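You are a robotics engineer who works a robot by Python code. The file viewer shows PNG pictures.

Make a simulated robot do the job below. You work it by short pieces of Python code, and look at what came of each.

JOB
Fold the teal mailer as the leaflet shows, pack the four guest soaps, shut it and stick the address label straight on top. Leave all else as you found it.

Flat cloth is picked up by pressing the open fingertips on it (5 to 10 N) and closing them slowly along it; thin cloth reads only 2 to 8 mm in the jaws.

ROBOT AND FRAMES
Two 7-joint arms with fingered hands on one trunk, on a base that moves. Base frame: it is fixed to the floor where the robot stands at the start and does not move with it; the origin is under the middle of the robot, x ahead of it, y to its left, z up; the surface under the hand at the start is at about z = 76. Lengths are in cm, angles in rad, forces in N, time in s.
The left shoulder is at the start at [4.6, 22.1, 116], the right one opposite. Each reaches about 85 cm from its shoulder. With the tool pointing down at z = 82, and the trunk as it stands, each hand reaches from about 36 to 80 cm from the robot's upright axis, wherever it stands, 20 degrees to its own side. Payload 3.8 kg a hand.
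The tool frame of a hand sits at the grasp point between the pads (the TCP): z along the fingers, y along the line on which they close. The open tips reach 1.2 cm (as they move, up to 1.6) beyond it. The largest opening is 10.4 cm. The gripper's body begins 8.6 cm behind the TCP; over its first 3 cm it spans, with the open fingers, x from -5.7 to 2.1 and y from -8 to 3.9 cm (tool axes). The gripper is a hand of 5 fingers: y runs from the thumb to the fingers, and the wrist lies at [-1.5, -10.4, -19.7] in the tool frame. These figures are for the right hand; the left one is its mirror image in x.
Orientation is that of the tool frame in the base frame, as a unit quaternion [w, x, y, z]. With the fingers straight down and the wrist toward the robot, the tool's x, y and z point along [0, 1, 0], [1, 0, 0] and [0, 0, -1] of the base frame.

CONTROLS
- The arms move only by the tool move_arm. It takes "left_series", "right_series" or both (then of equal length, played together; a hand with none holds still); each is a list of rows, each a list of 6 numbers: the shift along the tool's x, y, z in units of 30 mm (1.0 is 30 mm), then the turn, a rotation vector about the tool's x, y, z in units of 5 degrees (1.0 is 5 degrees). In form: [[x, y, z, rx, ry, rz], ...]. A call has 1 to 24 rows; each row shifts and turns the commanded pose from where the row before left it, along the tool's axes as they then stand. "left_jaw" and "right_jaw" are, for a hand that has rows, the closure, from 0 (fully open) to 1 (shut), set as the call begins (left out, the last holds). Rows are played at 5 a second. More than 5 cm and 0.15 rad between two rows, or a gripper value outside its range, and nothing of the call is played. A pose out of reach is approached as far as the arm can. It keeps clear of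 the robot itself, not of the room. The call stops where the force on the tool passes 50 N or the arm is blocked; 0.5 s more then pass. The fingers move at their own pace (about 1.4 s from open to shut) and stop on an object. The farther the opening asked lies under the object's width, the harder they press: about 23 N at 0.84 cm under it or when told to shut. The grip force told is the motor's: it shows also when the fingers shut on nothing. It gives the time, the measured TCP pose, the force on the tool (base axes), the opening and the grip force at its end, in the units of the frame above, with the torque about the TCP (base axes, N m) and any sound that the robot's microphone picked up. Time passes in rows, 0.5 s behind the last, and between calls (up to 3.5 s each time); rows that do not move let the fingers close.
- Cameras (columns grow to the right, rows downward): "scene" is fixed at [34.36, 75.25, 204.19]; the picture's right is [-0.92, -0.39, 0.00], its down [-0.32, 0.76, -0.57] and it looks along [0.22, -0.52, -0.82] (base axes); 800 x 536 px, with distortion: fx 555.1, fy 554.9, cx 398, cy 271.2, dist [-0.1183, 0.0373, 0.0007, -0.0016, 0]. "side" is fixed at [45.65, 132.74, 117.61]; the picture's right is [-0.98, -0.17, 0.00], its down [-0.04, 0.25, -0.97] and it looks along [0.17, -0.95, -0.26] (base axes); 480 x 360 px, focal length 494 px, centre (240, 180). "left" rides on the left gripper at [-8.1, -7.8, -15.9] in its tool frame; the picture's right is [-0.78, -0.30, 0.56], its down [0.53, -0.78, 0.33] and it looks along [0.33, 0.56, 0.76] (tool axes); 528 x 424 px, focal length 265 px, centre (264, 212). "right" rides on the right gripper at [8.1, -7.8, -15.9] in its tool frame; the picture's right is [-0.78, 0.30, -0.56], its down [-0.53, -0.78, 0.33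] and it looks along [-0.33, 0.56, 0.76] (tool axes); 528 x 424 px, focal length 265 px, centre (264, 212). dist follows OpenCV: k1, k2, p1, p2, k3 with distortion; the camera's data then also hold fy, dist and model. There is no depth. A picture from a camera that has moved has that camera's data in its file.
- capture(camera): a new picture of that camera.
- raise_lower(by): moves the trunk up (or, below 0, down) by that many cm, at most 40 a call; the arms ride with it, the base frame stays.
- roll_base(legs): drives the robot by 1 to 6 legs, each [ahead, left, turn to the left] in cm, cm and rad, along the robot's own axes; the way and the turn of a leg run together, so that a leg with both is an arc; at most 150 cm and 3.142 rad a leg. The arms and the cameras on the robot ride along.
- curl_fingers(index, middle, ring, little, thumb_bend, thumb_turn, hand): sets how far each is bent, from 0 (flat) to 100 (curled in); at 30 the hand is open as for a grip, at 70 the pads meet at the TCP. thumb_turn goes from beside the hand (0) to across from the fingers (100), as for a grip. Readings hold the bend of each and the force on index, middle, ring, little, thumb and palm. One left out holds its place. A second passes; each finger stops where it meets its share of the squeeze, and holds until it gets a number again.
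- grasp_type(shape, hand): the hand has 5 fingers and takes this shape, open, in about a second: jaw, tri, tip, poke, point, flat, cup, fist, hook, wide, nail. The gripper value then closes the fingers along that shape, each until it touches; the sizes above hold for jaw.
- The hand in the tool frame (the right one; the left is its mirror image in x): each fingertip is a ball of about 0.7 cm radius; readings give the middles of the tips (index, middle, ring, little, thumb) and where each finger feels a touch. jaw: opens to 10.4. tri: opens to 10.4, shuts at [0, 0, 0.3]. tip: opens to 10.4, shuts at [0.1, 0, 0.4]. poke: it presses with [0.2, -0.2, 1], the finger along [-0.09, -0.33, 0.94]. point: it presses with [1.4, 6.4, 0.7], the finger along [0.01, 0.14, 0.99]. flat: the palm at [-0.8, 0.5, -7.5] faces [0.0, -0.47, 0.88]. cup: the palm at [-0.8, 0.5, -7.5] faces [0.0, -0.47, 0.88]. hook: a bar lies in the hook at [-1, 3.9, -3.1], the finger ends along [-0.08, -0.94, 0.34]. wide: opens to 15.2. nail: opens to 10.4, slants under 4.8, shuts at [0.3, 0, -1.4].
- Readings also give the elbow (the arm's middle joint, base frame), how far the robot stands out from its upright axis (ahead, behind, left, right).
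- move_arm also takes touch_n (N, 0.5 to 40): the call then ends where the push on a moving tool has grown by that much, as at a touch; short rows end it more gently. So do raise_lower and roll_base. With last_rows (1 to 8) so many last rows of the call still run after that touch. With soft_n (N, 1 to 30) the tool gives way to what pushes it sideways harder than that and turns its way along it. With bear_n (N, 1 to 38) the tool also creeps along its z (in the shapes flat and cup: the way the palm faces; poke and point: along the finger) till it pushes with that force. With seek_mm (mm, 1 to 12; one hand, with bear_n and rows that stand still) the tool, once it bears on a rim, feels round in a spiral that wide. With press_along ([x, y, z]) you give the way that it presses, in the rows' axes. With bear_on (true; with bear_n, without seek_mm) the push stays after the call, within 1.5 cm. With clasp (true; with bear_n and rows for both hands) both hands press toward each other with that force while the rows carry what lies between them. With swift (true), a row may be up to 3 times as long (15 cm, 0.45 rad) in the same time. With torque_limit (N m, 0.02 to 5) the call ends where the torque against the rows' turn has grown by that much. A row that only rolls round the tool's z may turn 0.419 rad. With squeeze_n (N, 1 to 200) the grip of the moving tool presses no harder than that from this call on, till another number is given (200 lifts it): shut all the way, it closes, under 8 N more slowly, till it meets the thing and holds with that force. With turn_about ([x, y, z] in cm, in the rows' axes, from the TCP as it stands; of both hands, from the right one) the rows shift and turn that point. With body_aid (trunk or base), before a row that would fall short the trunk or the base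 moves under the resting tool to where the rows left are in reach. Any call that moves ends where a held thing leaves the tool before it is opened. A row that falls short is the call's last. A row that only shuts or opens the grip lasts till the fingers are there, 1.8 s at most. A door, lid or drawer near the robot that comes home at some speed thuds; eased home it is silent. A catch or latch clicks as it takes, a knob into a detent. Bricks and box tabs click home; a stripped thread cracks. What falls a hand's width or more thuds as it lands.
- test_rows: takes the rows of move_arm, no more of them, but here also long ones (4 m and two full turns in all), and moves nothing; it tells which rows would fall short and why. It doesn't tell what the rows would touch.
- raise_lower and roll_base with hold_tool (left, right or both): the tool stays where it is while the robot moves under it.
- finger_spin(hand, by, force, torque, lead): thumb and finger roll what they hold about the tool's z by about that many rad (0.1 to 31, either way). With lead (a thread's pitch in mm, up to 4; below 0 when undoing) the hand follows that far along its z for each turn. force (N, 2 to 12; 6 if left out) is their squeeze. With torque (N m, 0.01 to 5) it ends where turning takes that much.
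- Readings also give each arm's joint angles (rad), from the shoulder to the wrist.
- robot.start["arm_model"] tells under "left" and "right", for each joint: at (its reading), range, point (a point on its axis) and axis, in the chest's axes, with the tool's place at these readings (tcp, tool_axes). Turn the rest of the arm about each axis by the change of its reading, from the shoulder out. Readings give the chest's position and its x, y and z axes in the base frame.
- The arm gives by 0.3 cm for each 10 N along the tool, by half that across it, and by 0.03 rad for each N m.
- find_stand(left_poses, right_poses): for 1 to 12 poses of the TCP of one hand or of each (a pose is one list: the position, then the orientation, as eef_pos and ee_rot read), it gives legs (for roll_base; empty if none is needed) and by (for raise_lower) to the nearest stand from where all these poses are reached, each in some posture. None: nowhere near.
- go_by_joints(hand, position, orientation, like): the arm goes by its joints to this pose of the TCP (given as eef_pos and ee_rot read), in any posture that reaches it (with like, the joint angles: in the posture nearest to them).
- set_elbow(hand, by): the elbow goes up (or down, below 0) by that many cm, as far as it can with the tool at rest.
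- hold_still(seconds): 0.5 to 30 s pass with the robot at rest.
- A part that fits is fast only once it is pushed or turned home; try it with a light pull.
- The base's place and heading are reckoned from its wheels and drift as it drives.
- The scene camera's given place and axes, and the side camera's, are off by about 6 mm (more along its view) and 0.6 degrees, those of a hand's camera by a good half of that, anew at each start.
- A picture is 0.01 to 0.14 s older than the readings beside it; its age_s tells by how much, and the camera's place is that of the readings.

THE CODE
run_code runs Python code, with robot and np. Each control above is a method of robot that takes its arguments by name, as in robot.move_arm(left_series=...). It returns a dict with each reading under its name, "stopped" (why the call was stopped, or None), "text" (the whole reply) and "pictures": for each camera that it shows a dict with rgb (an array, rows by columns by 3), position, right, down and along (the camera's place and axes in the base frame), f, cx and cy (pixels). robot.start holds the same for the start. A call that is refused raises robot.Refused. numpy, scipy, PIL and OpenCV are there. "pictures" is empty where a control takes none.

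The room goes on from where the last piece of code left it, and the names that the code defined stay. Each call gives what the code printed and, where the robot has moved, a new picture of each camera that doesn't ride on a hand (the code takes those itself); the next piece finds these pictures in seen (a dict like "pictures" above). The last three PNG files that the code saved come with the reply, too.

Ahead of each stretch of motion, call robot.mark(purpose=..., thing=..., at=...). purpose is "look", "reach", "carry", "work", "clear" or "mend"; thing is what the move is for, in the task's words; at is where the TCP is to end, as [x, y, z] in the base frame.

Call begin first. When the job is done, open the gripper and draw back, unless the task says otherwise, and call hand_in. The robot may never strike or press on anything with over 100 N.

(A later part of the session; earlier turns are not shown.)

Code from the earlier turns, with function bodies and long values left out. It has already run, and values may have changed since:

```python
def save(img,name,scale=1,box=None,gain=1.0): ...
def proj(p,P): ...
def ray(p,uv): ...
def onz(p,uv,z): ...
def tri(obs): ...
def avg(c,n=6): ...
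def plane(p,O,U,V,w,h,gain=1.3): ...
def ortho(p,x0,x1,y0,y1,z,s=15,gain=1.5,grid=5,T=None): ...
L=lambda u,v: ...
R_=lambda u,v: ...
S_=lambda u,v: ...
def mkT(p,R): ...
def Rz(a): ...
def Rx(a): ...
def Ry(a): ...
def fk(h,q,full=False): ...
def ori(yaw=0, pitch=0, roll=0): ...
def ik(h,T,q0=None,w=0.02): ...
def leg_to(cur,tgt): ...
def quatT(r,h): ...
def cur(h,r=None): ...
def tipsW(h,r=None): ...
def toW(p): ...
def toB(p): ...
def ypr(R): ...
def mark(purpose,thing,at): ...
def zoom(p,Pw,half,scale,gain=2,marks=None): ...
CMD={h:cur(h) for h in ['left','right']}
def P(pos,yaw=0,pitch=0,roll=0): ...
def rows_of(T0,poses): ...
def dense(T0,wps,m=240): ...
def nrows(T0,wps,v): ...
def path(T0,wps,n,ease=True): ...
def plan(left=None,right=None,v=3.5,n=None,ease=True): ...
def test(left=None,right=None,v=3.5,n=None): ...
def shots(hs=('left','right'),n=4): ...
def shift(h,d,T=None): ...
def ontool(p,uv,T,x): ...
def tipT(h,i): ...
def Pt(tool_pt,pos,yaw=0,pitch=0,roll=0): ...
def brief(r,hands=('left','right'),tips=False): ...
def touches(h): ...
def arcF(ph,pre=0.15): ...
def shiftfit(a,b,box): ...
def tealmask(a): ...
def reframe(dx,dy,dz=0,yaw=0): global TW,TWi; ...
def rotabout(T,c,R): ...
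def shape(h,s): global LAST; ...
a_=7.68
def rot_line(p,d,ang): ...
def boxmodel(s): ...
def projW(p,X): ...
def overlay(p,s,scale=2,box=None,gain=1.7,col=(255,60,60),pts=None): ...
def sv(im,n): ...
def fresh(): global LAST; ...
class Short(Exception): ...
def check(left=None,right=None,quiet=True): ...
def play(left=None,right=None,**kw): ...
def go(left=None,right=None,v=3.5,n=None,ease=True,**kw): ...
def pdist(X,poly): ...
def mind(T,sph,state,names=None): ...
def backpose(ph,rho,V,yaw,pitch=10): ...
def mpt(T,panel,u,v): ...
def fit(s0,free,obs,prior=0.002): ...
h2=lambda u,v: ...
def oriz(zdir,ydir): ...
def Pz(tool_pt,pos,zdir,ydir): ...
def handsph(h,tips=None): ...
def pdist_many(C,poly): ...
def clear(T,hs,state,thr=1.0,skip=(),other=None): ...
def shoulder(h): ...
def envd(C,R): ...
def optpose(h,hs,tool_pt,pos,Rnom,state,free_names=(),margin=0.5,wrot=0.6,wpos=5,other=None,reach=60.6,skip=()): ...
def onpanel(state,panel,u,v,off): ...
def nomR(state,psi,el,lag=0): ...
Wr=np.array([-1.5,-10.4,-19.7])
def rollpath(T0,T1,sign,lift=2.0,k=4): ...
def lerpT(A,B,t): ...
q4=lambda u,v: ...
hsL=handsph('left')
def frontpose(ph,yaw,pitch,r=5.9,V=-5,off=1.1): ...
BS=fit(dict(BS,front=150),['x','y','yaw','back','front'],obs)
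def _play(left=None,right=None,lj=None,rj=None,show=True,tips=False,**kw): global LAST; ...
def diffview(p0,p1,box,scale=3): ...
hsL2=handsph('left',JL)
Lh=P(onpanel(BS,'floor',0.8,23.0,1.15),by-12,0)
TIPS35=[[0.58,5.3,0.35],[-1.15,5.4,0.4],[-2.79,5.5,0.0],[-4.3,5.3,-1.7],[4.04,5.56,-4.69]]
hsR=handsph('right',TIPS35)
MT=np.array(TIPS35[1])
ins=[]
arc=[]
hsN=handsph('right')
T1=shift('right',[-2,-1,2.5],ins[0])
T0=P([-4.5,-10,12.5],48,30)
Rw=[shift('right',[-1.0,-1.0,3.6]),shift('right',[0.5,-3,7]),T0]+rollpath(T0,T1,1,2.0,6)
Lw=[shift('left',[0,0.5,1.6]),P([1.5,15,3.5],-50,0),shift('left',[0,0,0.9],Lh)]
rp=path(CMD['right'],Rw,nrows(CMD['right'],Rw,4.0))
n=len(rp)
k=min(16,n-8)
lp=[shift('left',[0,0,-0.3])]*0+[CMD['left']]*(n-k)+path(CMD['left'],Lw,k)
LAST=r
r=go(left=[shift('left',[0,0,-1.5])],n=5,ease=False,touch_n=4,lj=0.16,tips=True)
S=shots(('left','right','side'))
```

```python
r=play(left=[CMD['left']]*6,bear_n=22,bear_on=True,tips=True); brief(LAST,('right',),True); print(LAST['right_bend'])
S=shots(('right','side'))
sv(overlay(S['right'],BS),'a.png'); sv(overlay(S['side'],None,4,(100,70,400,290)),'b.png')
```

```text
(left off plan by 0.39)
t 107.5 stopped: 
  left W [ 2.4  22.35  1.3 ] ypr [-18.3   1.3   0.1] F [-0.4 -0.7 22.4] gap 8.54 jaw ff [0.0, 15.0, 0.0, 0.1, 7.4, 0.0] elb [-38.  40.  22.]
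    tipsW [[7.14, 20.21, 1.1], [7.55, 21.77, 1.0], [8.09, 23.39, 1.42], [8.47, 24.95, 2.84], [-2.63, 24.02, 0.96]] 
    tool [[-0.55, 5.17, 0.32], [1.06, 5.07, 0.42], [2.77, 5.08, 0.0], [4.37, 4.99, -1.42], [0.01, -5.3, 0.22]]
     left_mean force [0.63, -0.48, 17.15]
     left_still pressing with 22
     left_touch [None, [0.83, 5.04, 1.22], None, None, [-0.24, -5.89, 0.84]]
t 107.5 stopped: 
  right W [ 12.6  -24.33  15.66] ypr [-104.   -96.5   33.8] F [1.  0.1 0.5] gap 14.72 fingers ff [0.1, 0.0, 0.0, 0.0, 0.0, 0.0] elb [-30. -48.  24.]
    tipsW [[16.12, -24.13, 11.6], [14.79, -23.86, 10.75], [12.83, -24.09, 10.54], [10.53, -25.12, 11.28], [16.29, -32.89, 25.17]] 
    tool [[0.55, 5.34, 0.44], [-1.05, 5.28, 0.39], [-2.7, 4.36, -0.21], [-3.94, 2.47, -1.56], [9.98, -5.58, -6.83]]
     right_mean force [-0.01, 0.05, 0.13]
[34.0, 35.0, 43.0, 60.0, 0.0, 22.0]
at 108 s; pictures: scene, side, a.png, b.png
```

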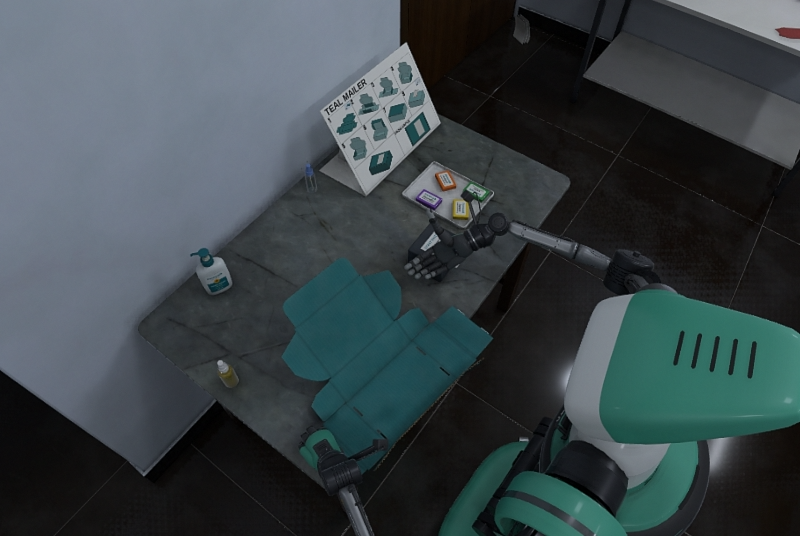

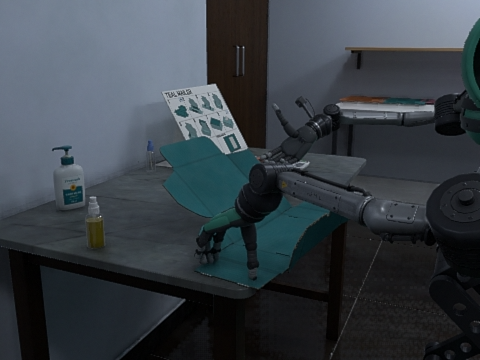

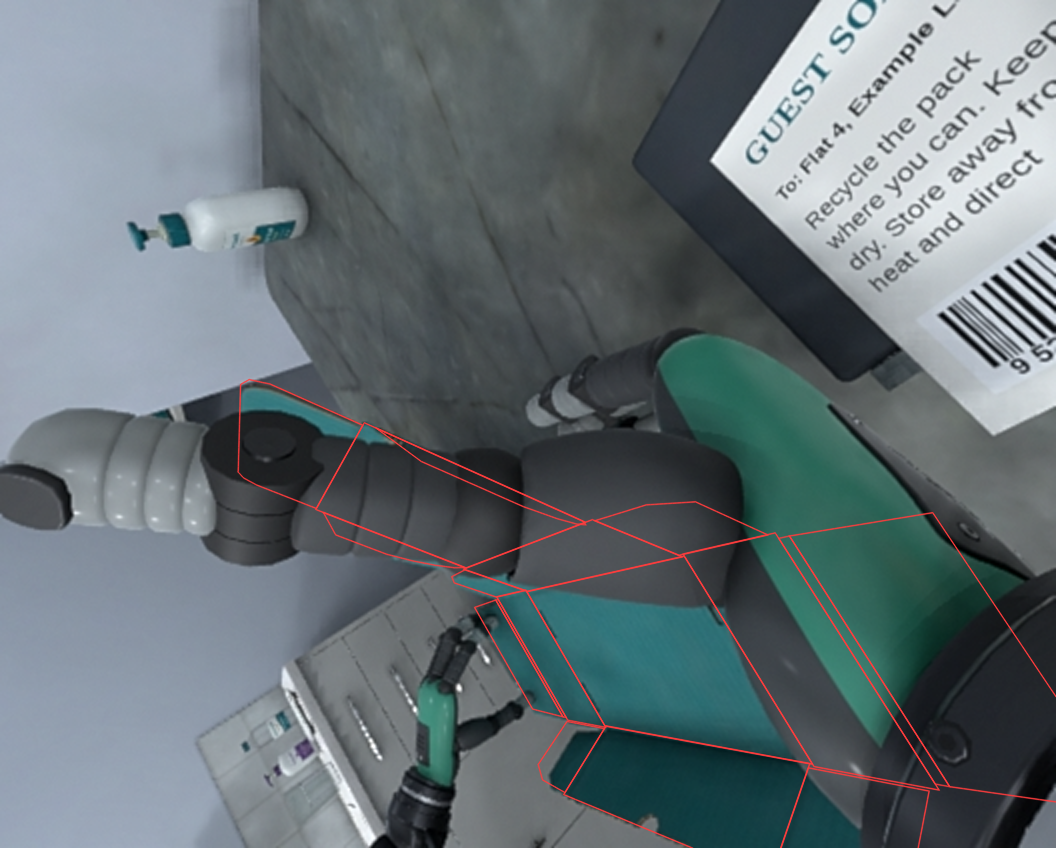

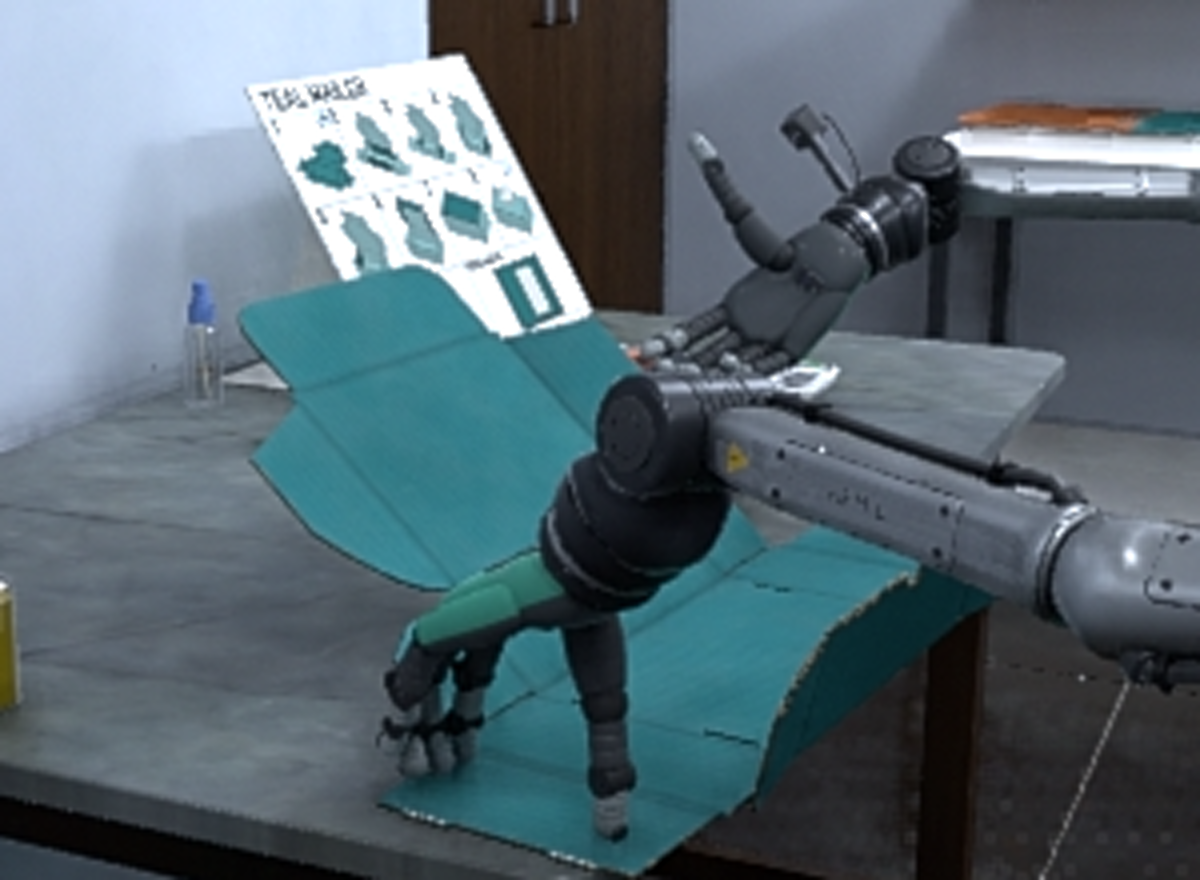

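```python
TIPS35[4]=[10.2,-4,-9.5]; hsR=handsph('right',TIPS35); hsL2=handsph('left')
CMD['right']=cur('right')
insP=[shift('right',[0,1.6,1.0],ins[0]),shift('right',[0,0,0.2],ins[1]),ins[2],ins[3]]
print([clear(T,hsR,BS,1.2) for T in path(CMD['right'],insP,12)])
for ph,T in zip((52,70,90,110,125,136,144),arc): print(ph,clear(T,hsR,dict(BS,back=ph,lid=2),0.9,other=(cur('left'),hsL2)),clear(cur('left'),hsL2,dict(BS,back=ph),1.5,skip=('table','iwL','spL','owL')))
mark('reach','back wall of the teal mailer',insP[-1][:3,3])
r=go(right=insP,v=2.0,tips=True); print(r['right_bend'])
S=shots(('left','side'))
sv(overlay(S['side'],None,4,(100,70,400,290)),'b.png'); sv(overlay(S['left'],BS,gain=1.4),'c.png')
```

```text
[{}, {}, {}, {}, {}, {}, {}, {'lid': 'm10 1.1', 'duR': 'i10 1.2'}, {'lid': 'm10 1.0', 'duR': 'l10 1.1'}, {'lid': 'm10 0.9', 'duR': 'l8 1.1'}, {'lid': 'm10 0.8', 'duR': 'l8 1.1'}, {'lid': 'm10 0.7', 'duR': 'l8 1.2'}]
52 {'lid': 'm10 0.2'} {}
70 {'lid': 'm10 0.2'} {}
90 {'lid': 'm10 0.2'} {}
110 {'lid': 'm10 0.2', 'duR': 't0 0.7'} {}
125 {'lid': 'm10 0.2', 'duR': 't0 0.6'} {}
136 {'lid': 'm10 0.2', 'duR': 't0 0.6'} {}
144 {'lid': 'm10 0.2', 'duR': 'l10 0.9'} {}
t 111.2 stopped: 
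  right W [ 15.49 -12.22  13.14] ypr [-105.3 -115.9   31.6] F [ 0.3 -0.   0.2] gap 15.46 fingers ff [0.1, 0.0, 0.0, 0.0, 0.0, 0.1] elb [-24. -37.  20.]
    tipsW [[19.01, -10.51, 9.66], [17.64, -10.05, 8.69], [16.32, -10.0, 7.65], [14.98, -11.17, 6.13], [21.55, -24.35, 18.85]] 
    tool [[0.69, 5.18, 0.35], [-1.05, 5.28, 0.39], [-2.69, 5.34, 0.03], [-4.33, 5.39, -1.65], [10.69, -4.54, -9.03]]
[35.0, 35.0, 35.0, 34.0, 1.0, 0.0]
at 111 s; pictures: scene, side, b.png, c.png
```

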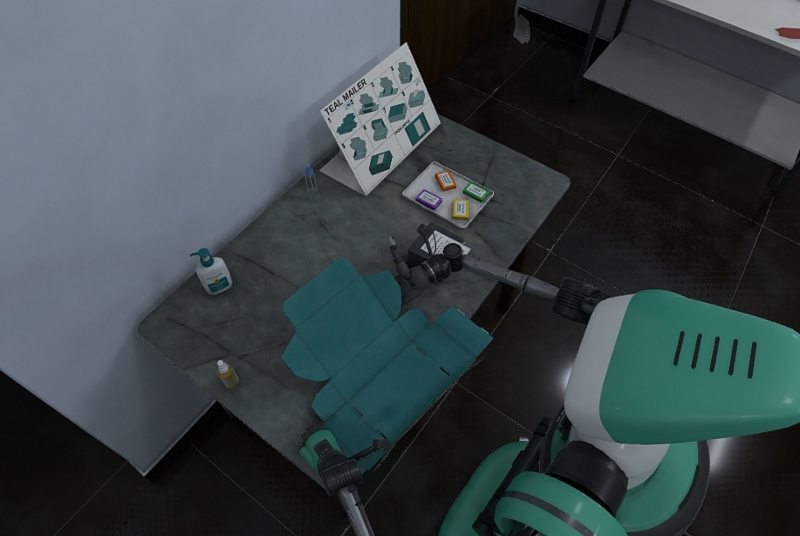

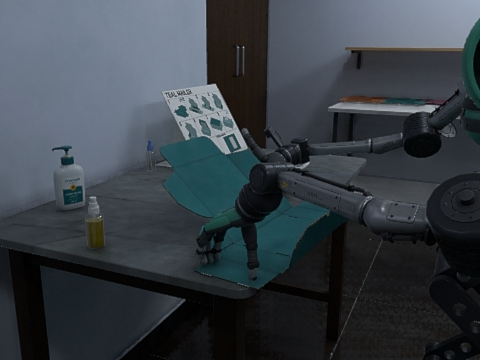

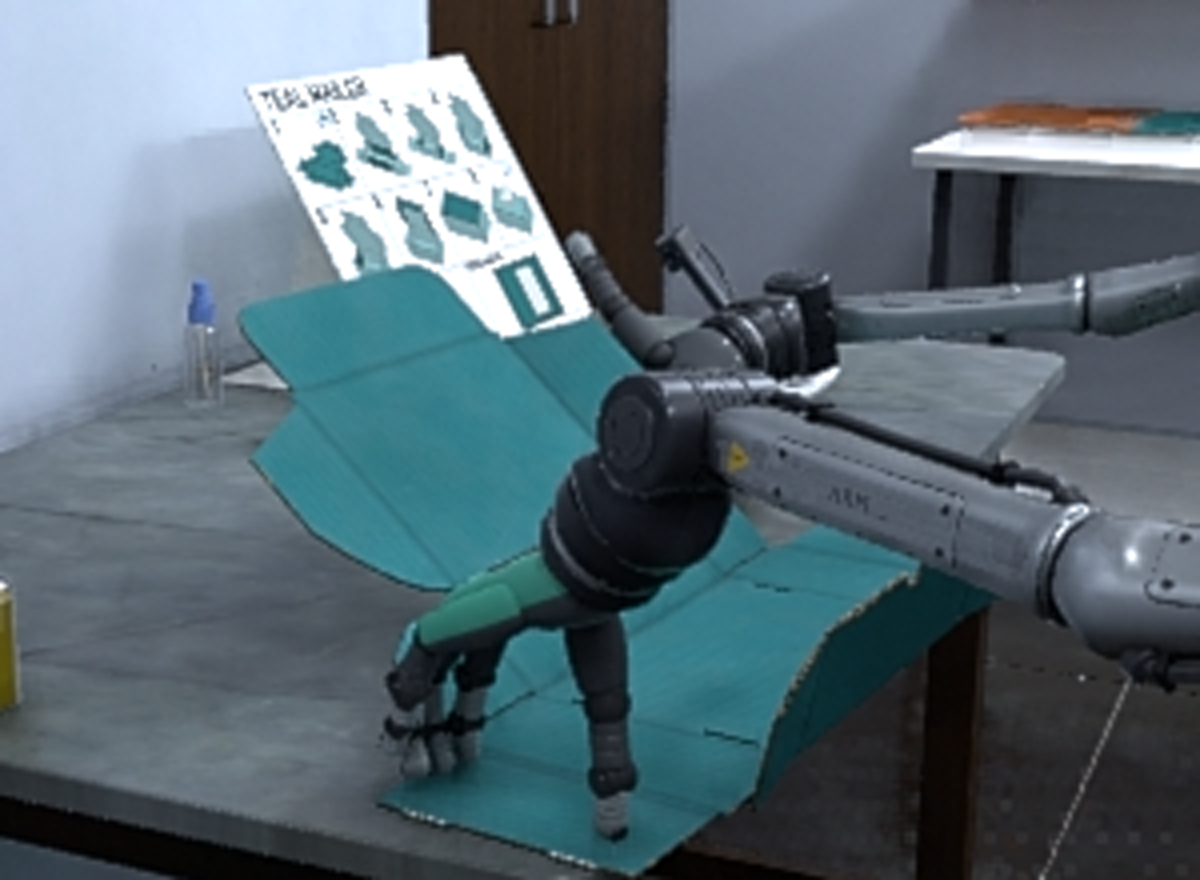

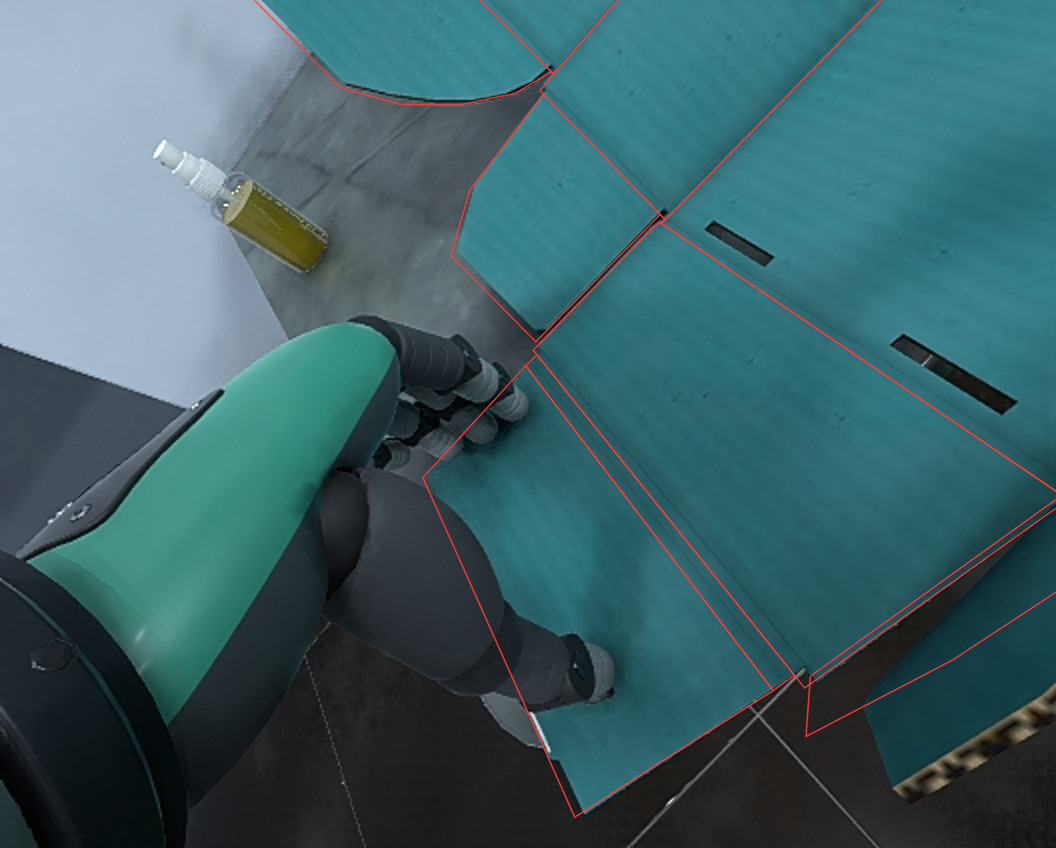

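```python
mark('work','fold up the back wall',arc[5][:3,3])
r=go(right=arc[:6],v=2.7,tips=True); brief(r,('left',))
S=shots(('left','side'))
st=dict(BS,back=136,lid=2)
sv(overlay(S['side'],st,4,(100,70,400,290)),'b.png'); sv(overlay(S['left'],st,gain=1.4),'c.png')
```

```text
t 117.3 stopped: 
  right W [-8.22 -8.72  8.75] ypr [48.  35.9 45.2] F [-0.1 -0.   1.2] gap 15.44 fingers ff [0.0, 0.8, 0.3, 0.0, 0.0, 0.1] elb [-44. -44.  17.]
    tipsW [[-4.05, -6.34, 11.14], [-3.13, -7.21, 9.87], [-2.26, -8.24, 9.05], [-1.31, -10.38, 8.85], [-17.38, -12.55, 19.61]] 
    tool [[0.64, 5.31, 0.45], [-1.16, 5.29, 0.43], [-2.68, 5.36, 0.03], [-4.33, 5.39, -1.65], [10.69, -4.54, -9.03]]
     right_touch [None, [-1.2, 4.75, 0.68], None, None, None]
t 117.3 stopped: 
  left W [ 2.18 22.36  1.35] ypr [-18.4   1.1   0.3] F [-3.1  1.2 22.2] gap 8.81 jaw ff [0.0, 14.7, 0.0, 0.0, 7.7, 0.1] elb [-37.  41.  22.]
     left_still pressing with 22
     left_touch [None, [0.78, 5.27, 1.21], None, None, [-0.26, -5.78, 1.08]]
at 117 s; pictures: scene, side, b.png, c.png
```

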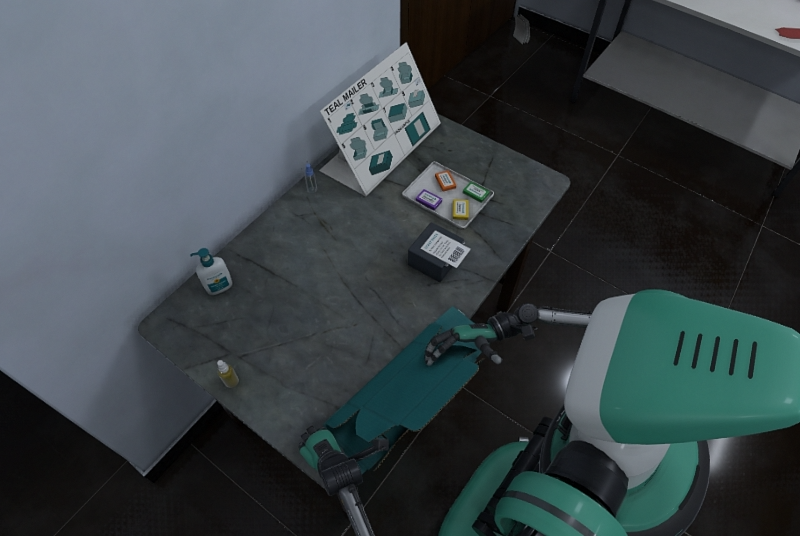

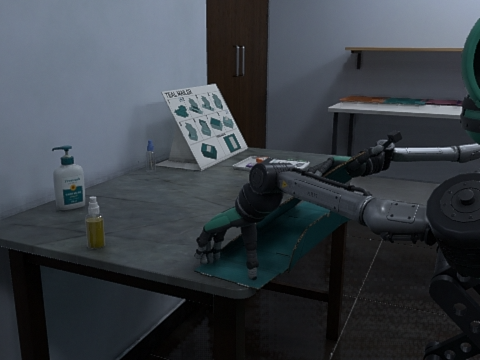

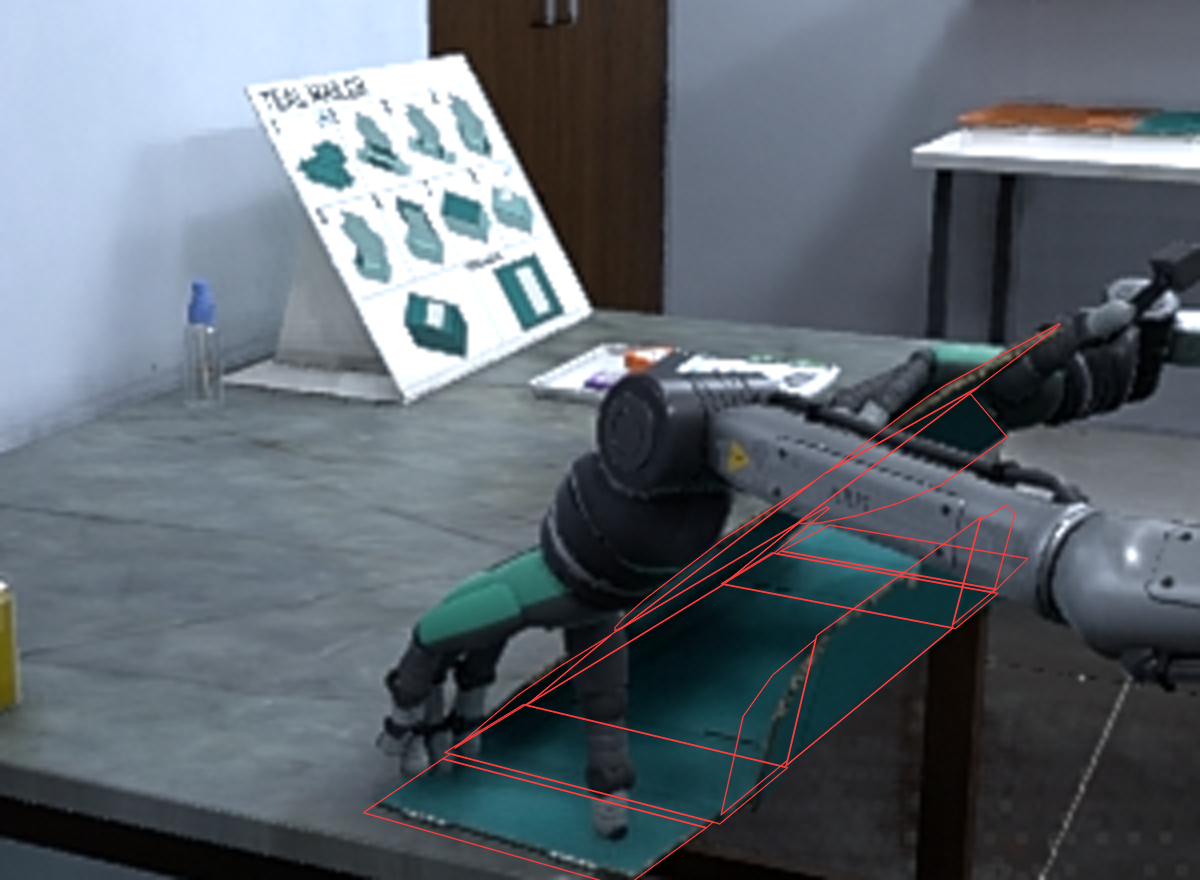

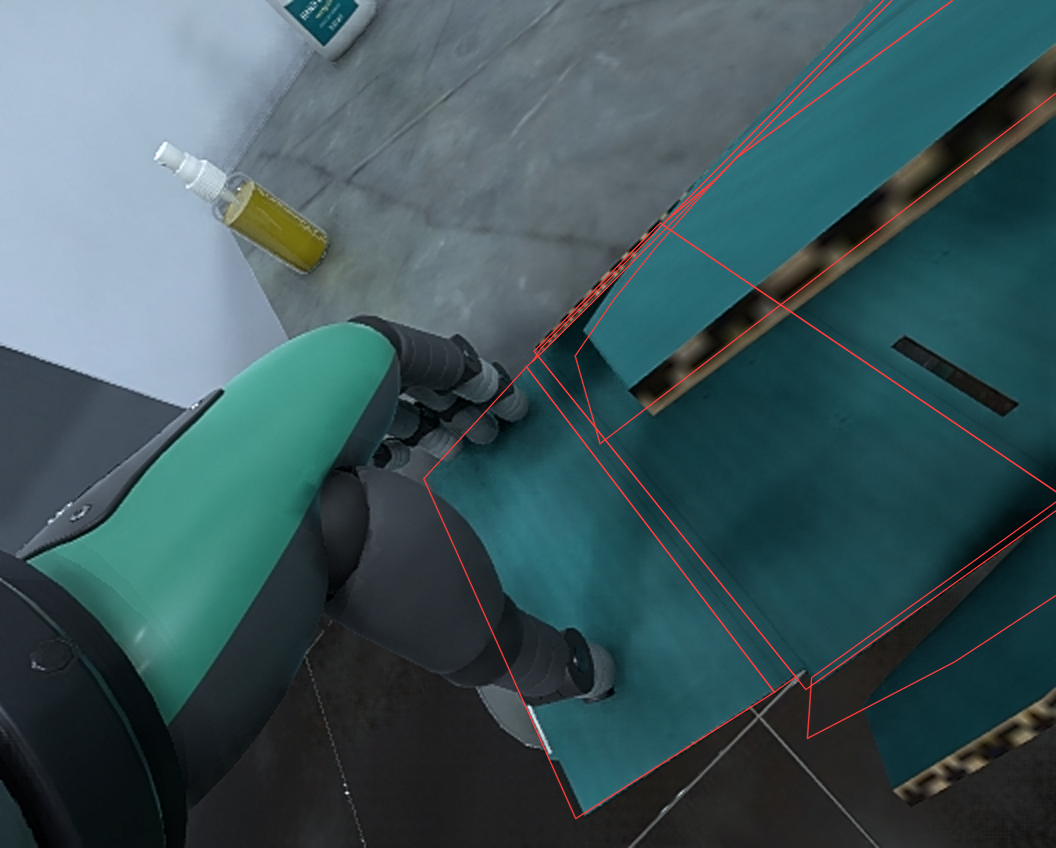

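```python
hinge=onpanel(BS,'floor',a_,0,0); axV=Rz(BS['yaw'])@[0,-1,0]
def swing(T,d): return rot_line(hinge,axV,d)@T
A150=swing(arc[6],5)
print(clear(A150,hsR,dict(BS,back=143,lid=12),0.9), clear(cur('left'),hsL2,dict(BS,back=143,lid=12),1.5,skip=('table','iwL','spL','owL')))
mark('work','fold up the back wall',A150[:3,3])
r=go(right=[arc[6],A150],n=6,ease=False,touch_n=3,tips=True)
S=shots(('left','side'))
sv(overlay(S['side'],dict(BS,back=143,lid=6),4,(100,70,400,290)),'b.png')
```

```text
{'lid': 'r10 -0.2', 'duR': 'l10 0.4'} {}
   (right off plan by 1.96)
t 118.9 stopped: stopped in row 4 (right hand): the force on the tool changed by as much as was asked; the commanded pose now l
  right W [-8.95 -8.76  7.45] ypr [51.2 39.5 39.9] F [ 1.7 -2.3  1.5] gap 15.44 fingers ff [0.1, 0.0, 2.5, 0.1, 0.1, 0.1] elb [-46. -43.  17.]
    tipsW [[-5.07, -6.25, 10.18], [-3.87, -7.29, 9.26], [-2.9, -8.06, 8.41], [-2.06, -10.3, 8.28], [-19.09, -12.47, 17.44]] 
    tool [[0.64, 5.31, 0.45], [-1.17, 5.46, 0.18], [-2.67, 5.56, 0.07], [-4.33, 5.39, -1.65], [10.69, -4.54, -9.03]]
     right_touch [None, None, [-2.73, 5.05, 0.42], None, None]
at 119 s; pictures: scene, side, b.png
```

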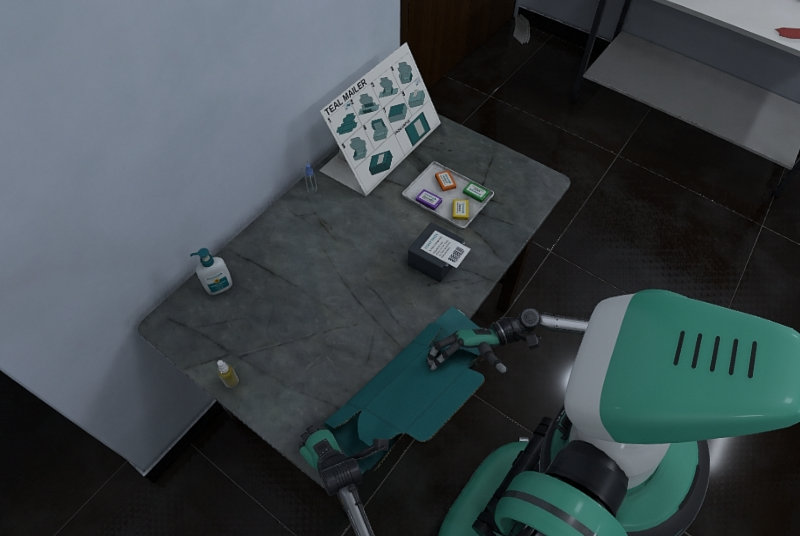

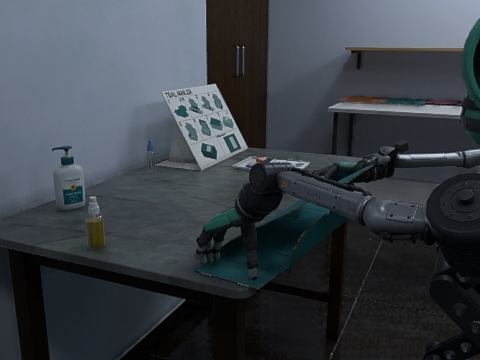

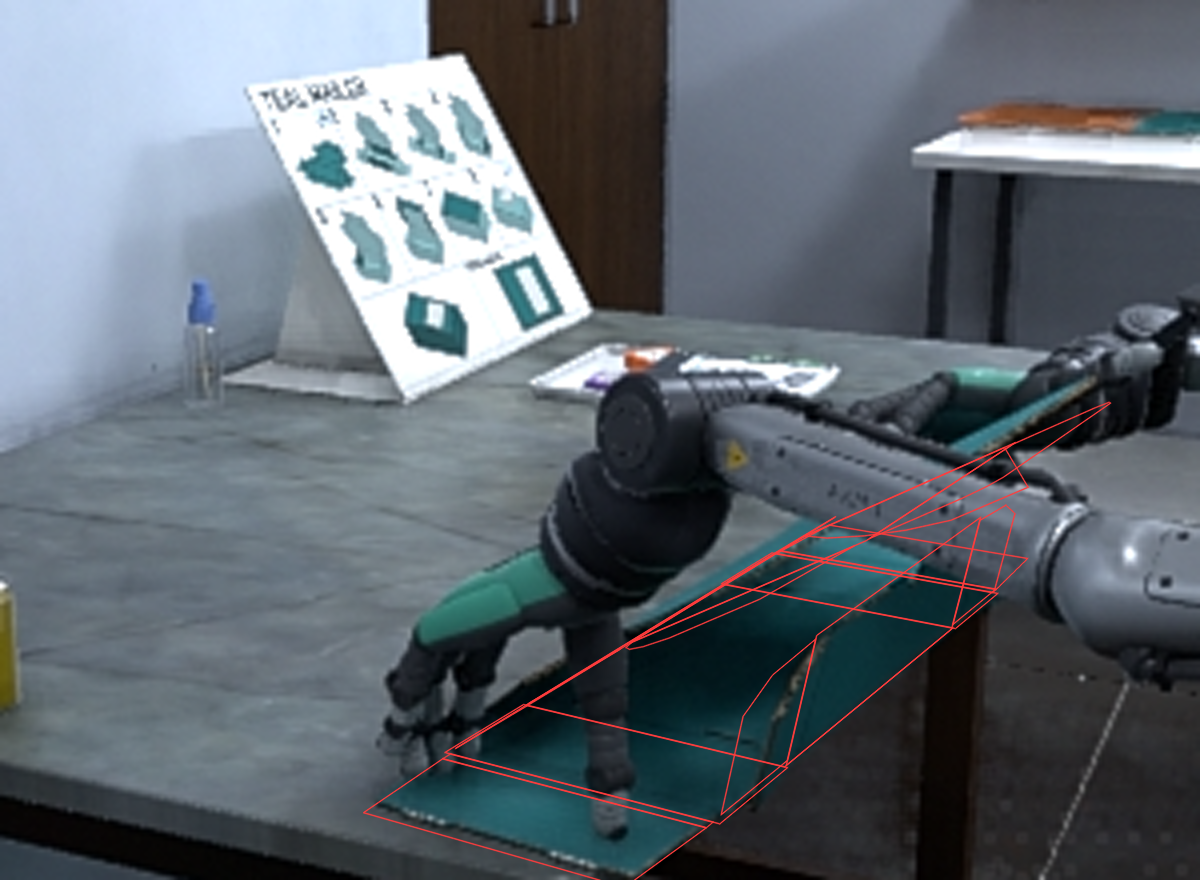

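```python
A62=lerpT(arc[0],arc[1],0.5)
mark('clear','back wall of the teal mailer',A62[:3,3])
r=go(right=[arc[4],arc[3],arc[2],arc[1],A62],v=3.0,tips=True)
S=shots(('left','side','right'))
st=dict(BS,back=70,lid=0)
sv(overlay(S['side'],st,4,(100,70,400,290)),'b.png'); sv(overlay(S['left'],st,gain=1.4),'c.png')
```

```text
t 122.8 stopped: 
  right W [  9.08 -11.08  14.96] ypr [ -93.8 -113.5   59. ] F [-0.5 -0.5 -1.6] gap 15.44 fingers ff [0.1, 0.0, 0.0, 0.0, 0.1, 0.1] elb [-27. -38.  18.]
    tipsW [[13.59, -8.85, 13.09], [12.74, -8.87, 11.54], [12.04, -9.18, 10.24], [11.68, -10.62, 8.36], [13.41, -21.48, 24.41]] 
    tool [[0.64, 5.31, 0.45], [-1.12, 5.35, 0.35], [-2.59, 5.29, -0.02], [-4.33, 5.39, -1.65], [10.69, -4.54, -9.03]]
at 123 s; pictures: scene, side, b.png, c.png
```

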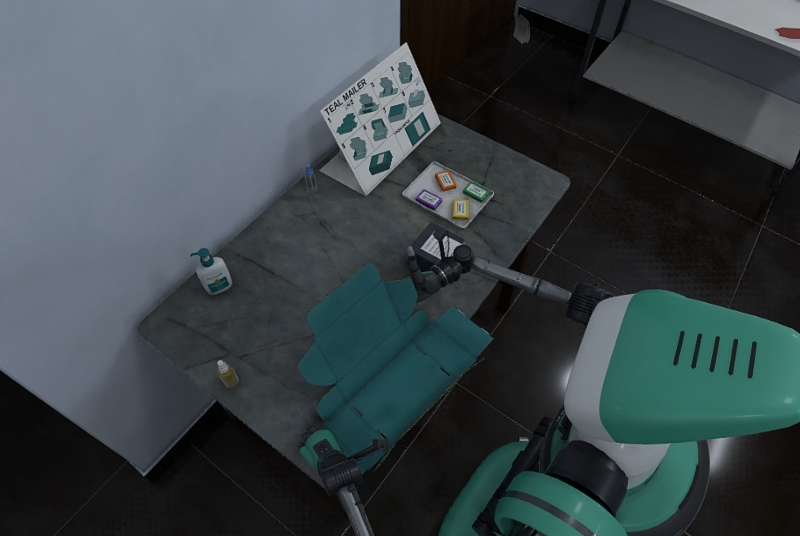

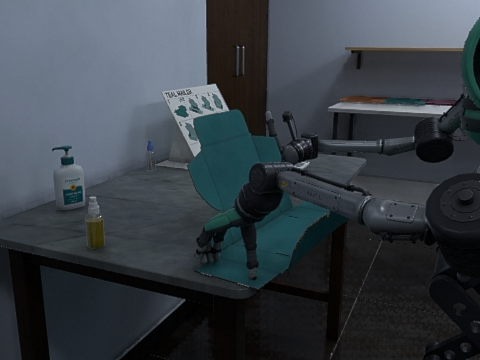

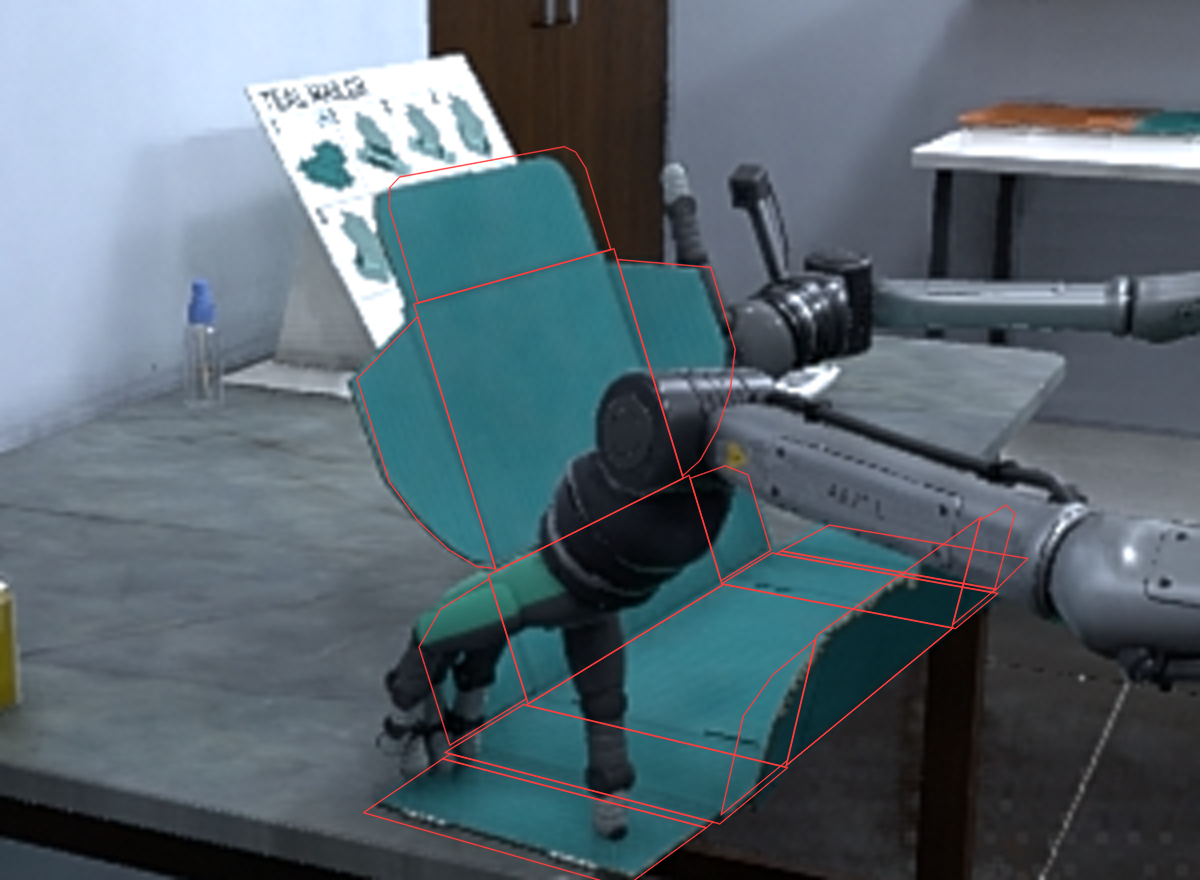

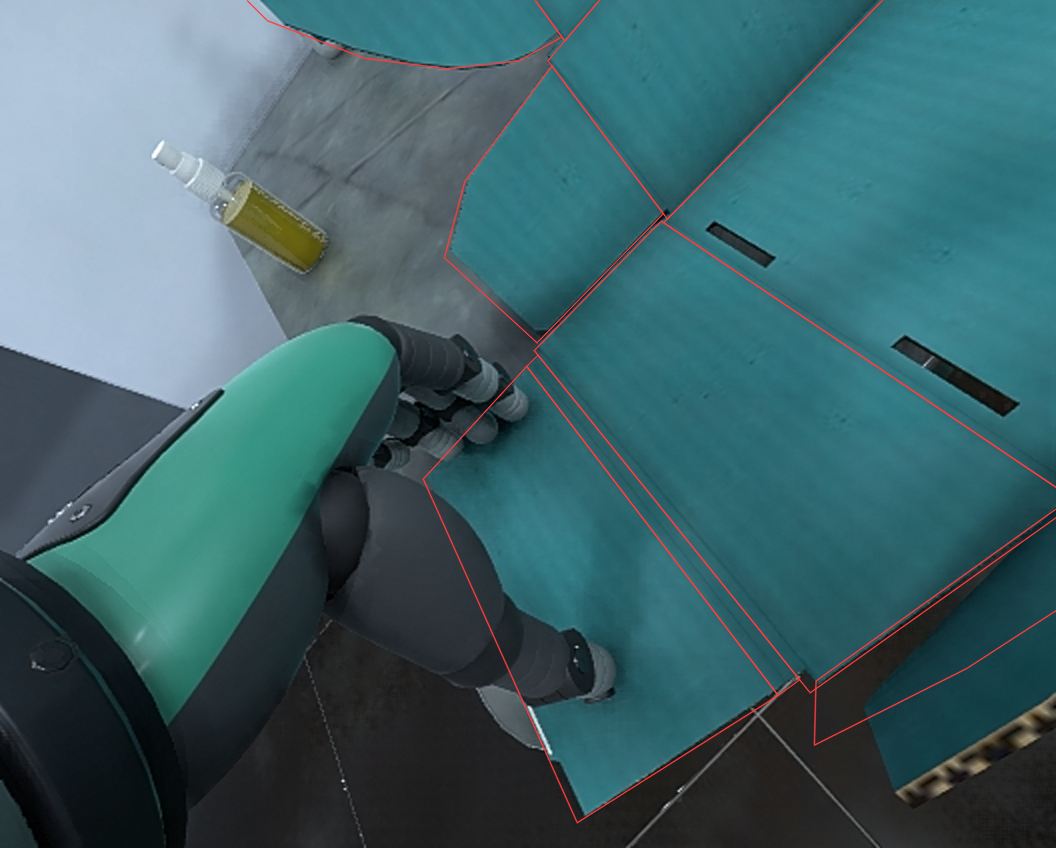

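```python
BS.update(back=68,lid=-1,feL=-15,front=79)
N8=[[0.08,4.7,0.3],[-0.94,-0.3,-4.65],[-2.5,-0.7,-5.4],[-3.7,-0.9,-5.9],[0,-4.7,0.3]]
hs8=handsph('right',N8); I8=np.array(N8[0]); T8=np.array(N8[4]); by=BS['yaw']
oth=(cur('left'),handsph('left'))
def show(tag,T,hs,st,tp,thr=0.9,other=None): print(tag,(T@np.r_[tp,1])[:3].round(1),ypr(T[:3,:3]).round(0),clear(T,hs,st,thr,other=other),(T@np.r_[Wr,1])[:3].round(0))
be=[]
for an,yw,pi in ((-10,70,12),(15,70,12),(40,70,12),(65,68,12),(90,62,12),(115,52,12),(141,42,12)):
    st=dict(BS,beR=an); st2=dict(st,beR=max(an,0))
    T=optpose('right',hs8,I8,onpanel(st,'beR',a_+4.9,-11.55-5.8,-1.0),ori(yw+by,pi),st2,free_names=('i10','i8'),margin=0.7); be.append(T); show(an,T,hs8,st2,I8)
fe=[]
for an,yw,pi in ((-12,60,30),(15,62,30),(40,66,30),(65,70,30),(90,76,30),(115,82,30),(141,88,30)):
    st=dict(BS,beR=78,feR=an); st2=dict(st,feR=max(an,0))
    T=optpose('right',hs8,T8,onpanel(st,'feR',-a_-4.9,-11.55-5.8,-1.08),ori(yw+by,pi),st2,free_names=('t10','t8'),margin=0.7); fe.append(T); show(an,T,hs8,st2,T8)
```

```text
-10 [  8.3 -18.6   4.2] [64. 11.  9.] {'beR': 'i7 0.6'} [  4. -37.  20.]
15 [  6.  -18.7   5.1] [66. 17. 18.] {'beR': 'i8 -0.0'} [  3. -40.  19.]
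40 [  3.8 -17.7   6. ] [65. 18. 10.] {'beR': 'i8 -0.0'} [ -1. -38.  20.]
65 [  2.3 -15.7   6.7] [62. 16.  4.] {'beR': 'i8 -0.0'} [ -5. -35.  22.]
90 [  1.6 -13.3   7.1] [56. 12.  0.] {'beR': 'i8 0.1'} [ -8. -30.  24.]
115 [  2.  -10.8   7. ] [46. 12.  0.] {'beR': 'i10 0.2'} [-10. -25.  23.]
141 [ 3.4 -8.6  6.6] [36. 12.  0.] {'beR': 'i10 0.2'} [-11. -21.  23.]
-12 [-13.8 -16.1   4.8] [54. 30.  0.] {} [-21. -29.  19.]
15 [-11.1 -16.8   5.3] [56. 30.  0.] {'feR': 't10 0.2'} [-18. -30.  20.]
40 [ -8.7 -16.3   5.7] [60. 30. -0.] {'feR': 't10 0.2'} [-15. -30.  20.]
65 [ -6.6 -14.8   6.1] [64. 30.  0.] {'feR': 't10 0.2'} [-12. -29.  21.]
90 [ -5.4 -12.6   6.3] [70. 30.  0.] {'feR': 't10 0.2'} [ -9. -27.  21.]
115 [ -5.2 -10.    6.3] [76. 30.  0.] {'feR': 't10 0.2'} [ -7. -25.  21.]
141 [-6.1 -7.6  6. ] [82. 30.  0.] {'feR': 't10 0.2'} [ -7. -23.  21.]
at 123 s; pictures: none, as the robot has not moved
```

```python
def chain(h,hs,tp,items,free,margin=0.7,other=None):
    out=[]
    for tag,pos,Rn,st in items:
        T=optpose(h,hs,tp,pos,Rn,st,free_names=free,margin=margin,other=other); out.append(T); show(tag,T,hs,st,tp,other=other)
    return out
be=chain('right',hs8,I8,[(an,onpanel(dict(BS,beR=an),'beR',a_+4.6,-11.55-r_,-1.0),ori(yw+by,pi,ro),dict(BS,beR=max(an,0))) for an,yw,pi,ro,r_ in ((-12,70,13,12,5.7),(15,70,15,14,5.6),(40,70,16,10,5.5),(65,68,15,5,5.4),(90,62,13,0,5.3),(115,52,12,0,5.2),(135,44,12,0,5.1),(150,38,12,0,5.1))],('i10','i8'))
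CMD['right']=cur('right'); hsR=handsph('right')
T0=shift('right',[1.0,-11,2.5]); T1=shift('right',[1.0,-3.0,7.5],be[0])
Rw=[shift('right',[0.8,-5.5,0.8]),T0]+rollpath(T0,T1,-1,1.0,5)
print([clear(T,hsR,BS,1.2) for T in path(CMD['right'],Rw,16)])
print([clear(T,hs8,BS,1.0) for T in path(T1,[shift('right',[0.3,-1,3],be[0]),be[0]],6)])
print(check(right=Rw+be,quiet=False))
```

```text
-12 [  8.4 -18.4   3.8] [64. 13. 12.] {'beR': 'i7 0.7', 'iwR': 't10 0.7', 'table': 't10 0.9'} [  4. -38.  19.]
15 [  5.9 -18.5   4.8] [66. 17. 29.] {'beR': 'i10 0.2'} [  5. -40.  17.]
40 [  3.9 -17.4   5.7] [66. 22. 21.] {'beR': 'i10 0.2'} [  1. -40.  17.]
65 [  2.5 -15.6   6.3] [63. 22. 11.] {'beR': 'i10 0.2'} [ -4. -37.  19.]
90 [  2.  -13.3   6.6] [56. 17.  2.] {'beR': 'i10 0.2'} [ -8. -31.  21.]
115 [  2.4 -11.1   6.6] [46. 12.  0.] {'beR': 'i10 0.2'} [-10. -26.  23.]
135 [ 3.3 -9.6  6.3] [38. 12.  0.] {'beR': 'i10 0.2'} [-11. -22.  23.]
150 [ 4.2 -8.6  5.9] [32. 12. -0.] {'beR': 'i10 0.2'} [-11. -20.  22.]
roll -104.38425594932812
[{}, {}, {}, {}, {}, {}, {}, {}, {}, {}, {}, {}, {}, {}, {}, {}]
[{}, {}, {}, {'beR': 'i10 0.9'}, {'beR': 'i8 0.8'}, {'beR': 'i7 0.7', 'iwR': 't10 0.7', 'table': 't10 0.9'}]
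every row is in reach
True
at 123 s; pictures: scene, side
```

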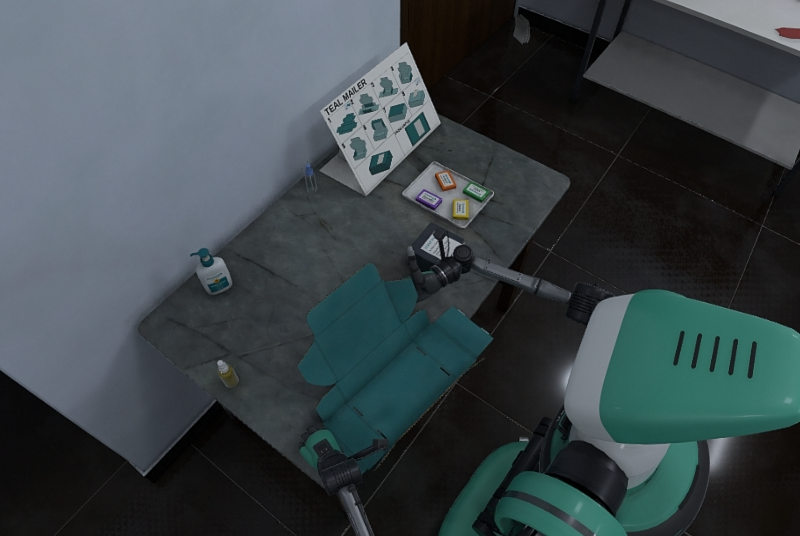

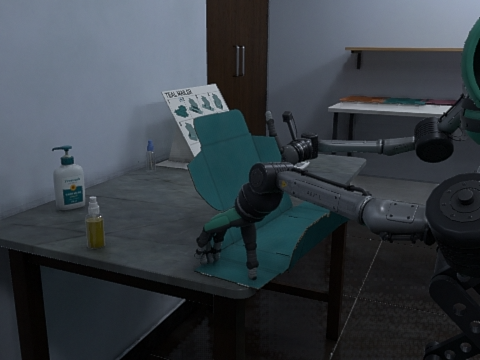

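```python
T1=shift('right',[0.5,-2.5,9],be[0])
Rw=[shift('right',[0.8,-5.5,0.8]),T0]+rollpath(T0,T1,-1,1.0,5)
N10=[[0.08,5.8,0.22]]+N8[1:4]+[[0,-5.9,0.24]]
print(clear(T1,handsph('right',N10),BS,2.5))
mark('reach','back right ear of the teal mailer',T1[:3,3])
r=go(right=Rw,v=3.8)
shape('right','nail')
S=shots(('left','side','right'))
sv(overlay(S['right'],BS),'a.png'); sv(overlay(S['left'],BS,gain=1.4),'c.png')
```

```text
roll -104.38425594932812
{'duR': 'i8 2.5'}
t 127.8 stopped: 
  right W [  6.65 -25.09  11.96] ypr [64.1 12.8 11.8] F [-0.3  0.8 -0.7] gap 15.44 fingers ff [0.0, 0.0, 0.0, 0.0, 0.0, 0.1] elb [-27. -46.  24.]
t 128.7 stopped: 
  right W [  6.74 -25.22  11.86] ypr [64.1 12.8 11.8] F [-0.8  0.5 -0.5] gap 10.41 nail ff [0.0, 0.1, 0.0, 0.1, 0.1, 0.0] elb [-27. -46.  24.]
    tipsW [[9.51, -20.07, 12.91], [7.75, -27.33, 16.02], [9.06, -28.42, 16.25], [10.02, -29.26, 16.58], [3.87, -30.33, 10.58]] 
    tool [[-0.02, 5.93, 0.24], [-0.93, -0.44, -4.66], [-2.51, -0.71, -5.3], [-3.64, -0.91, -5.94], [0.09, -6.0, 0.0]]
at 129 s; pictures: scene, side, a.png, c.png
```

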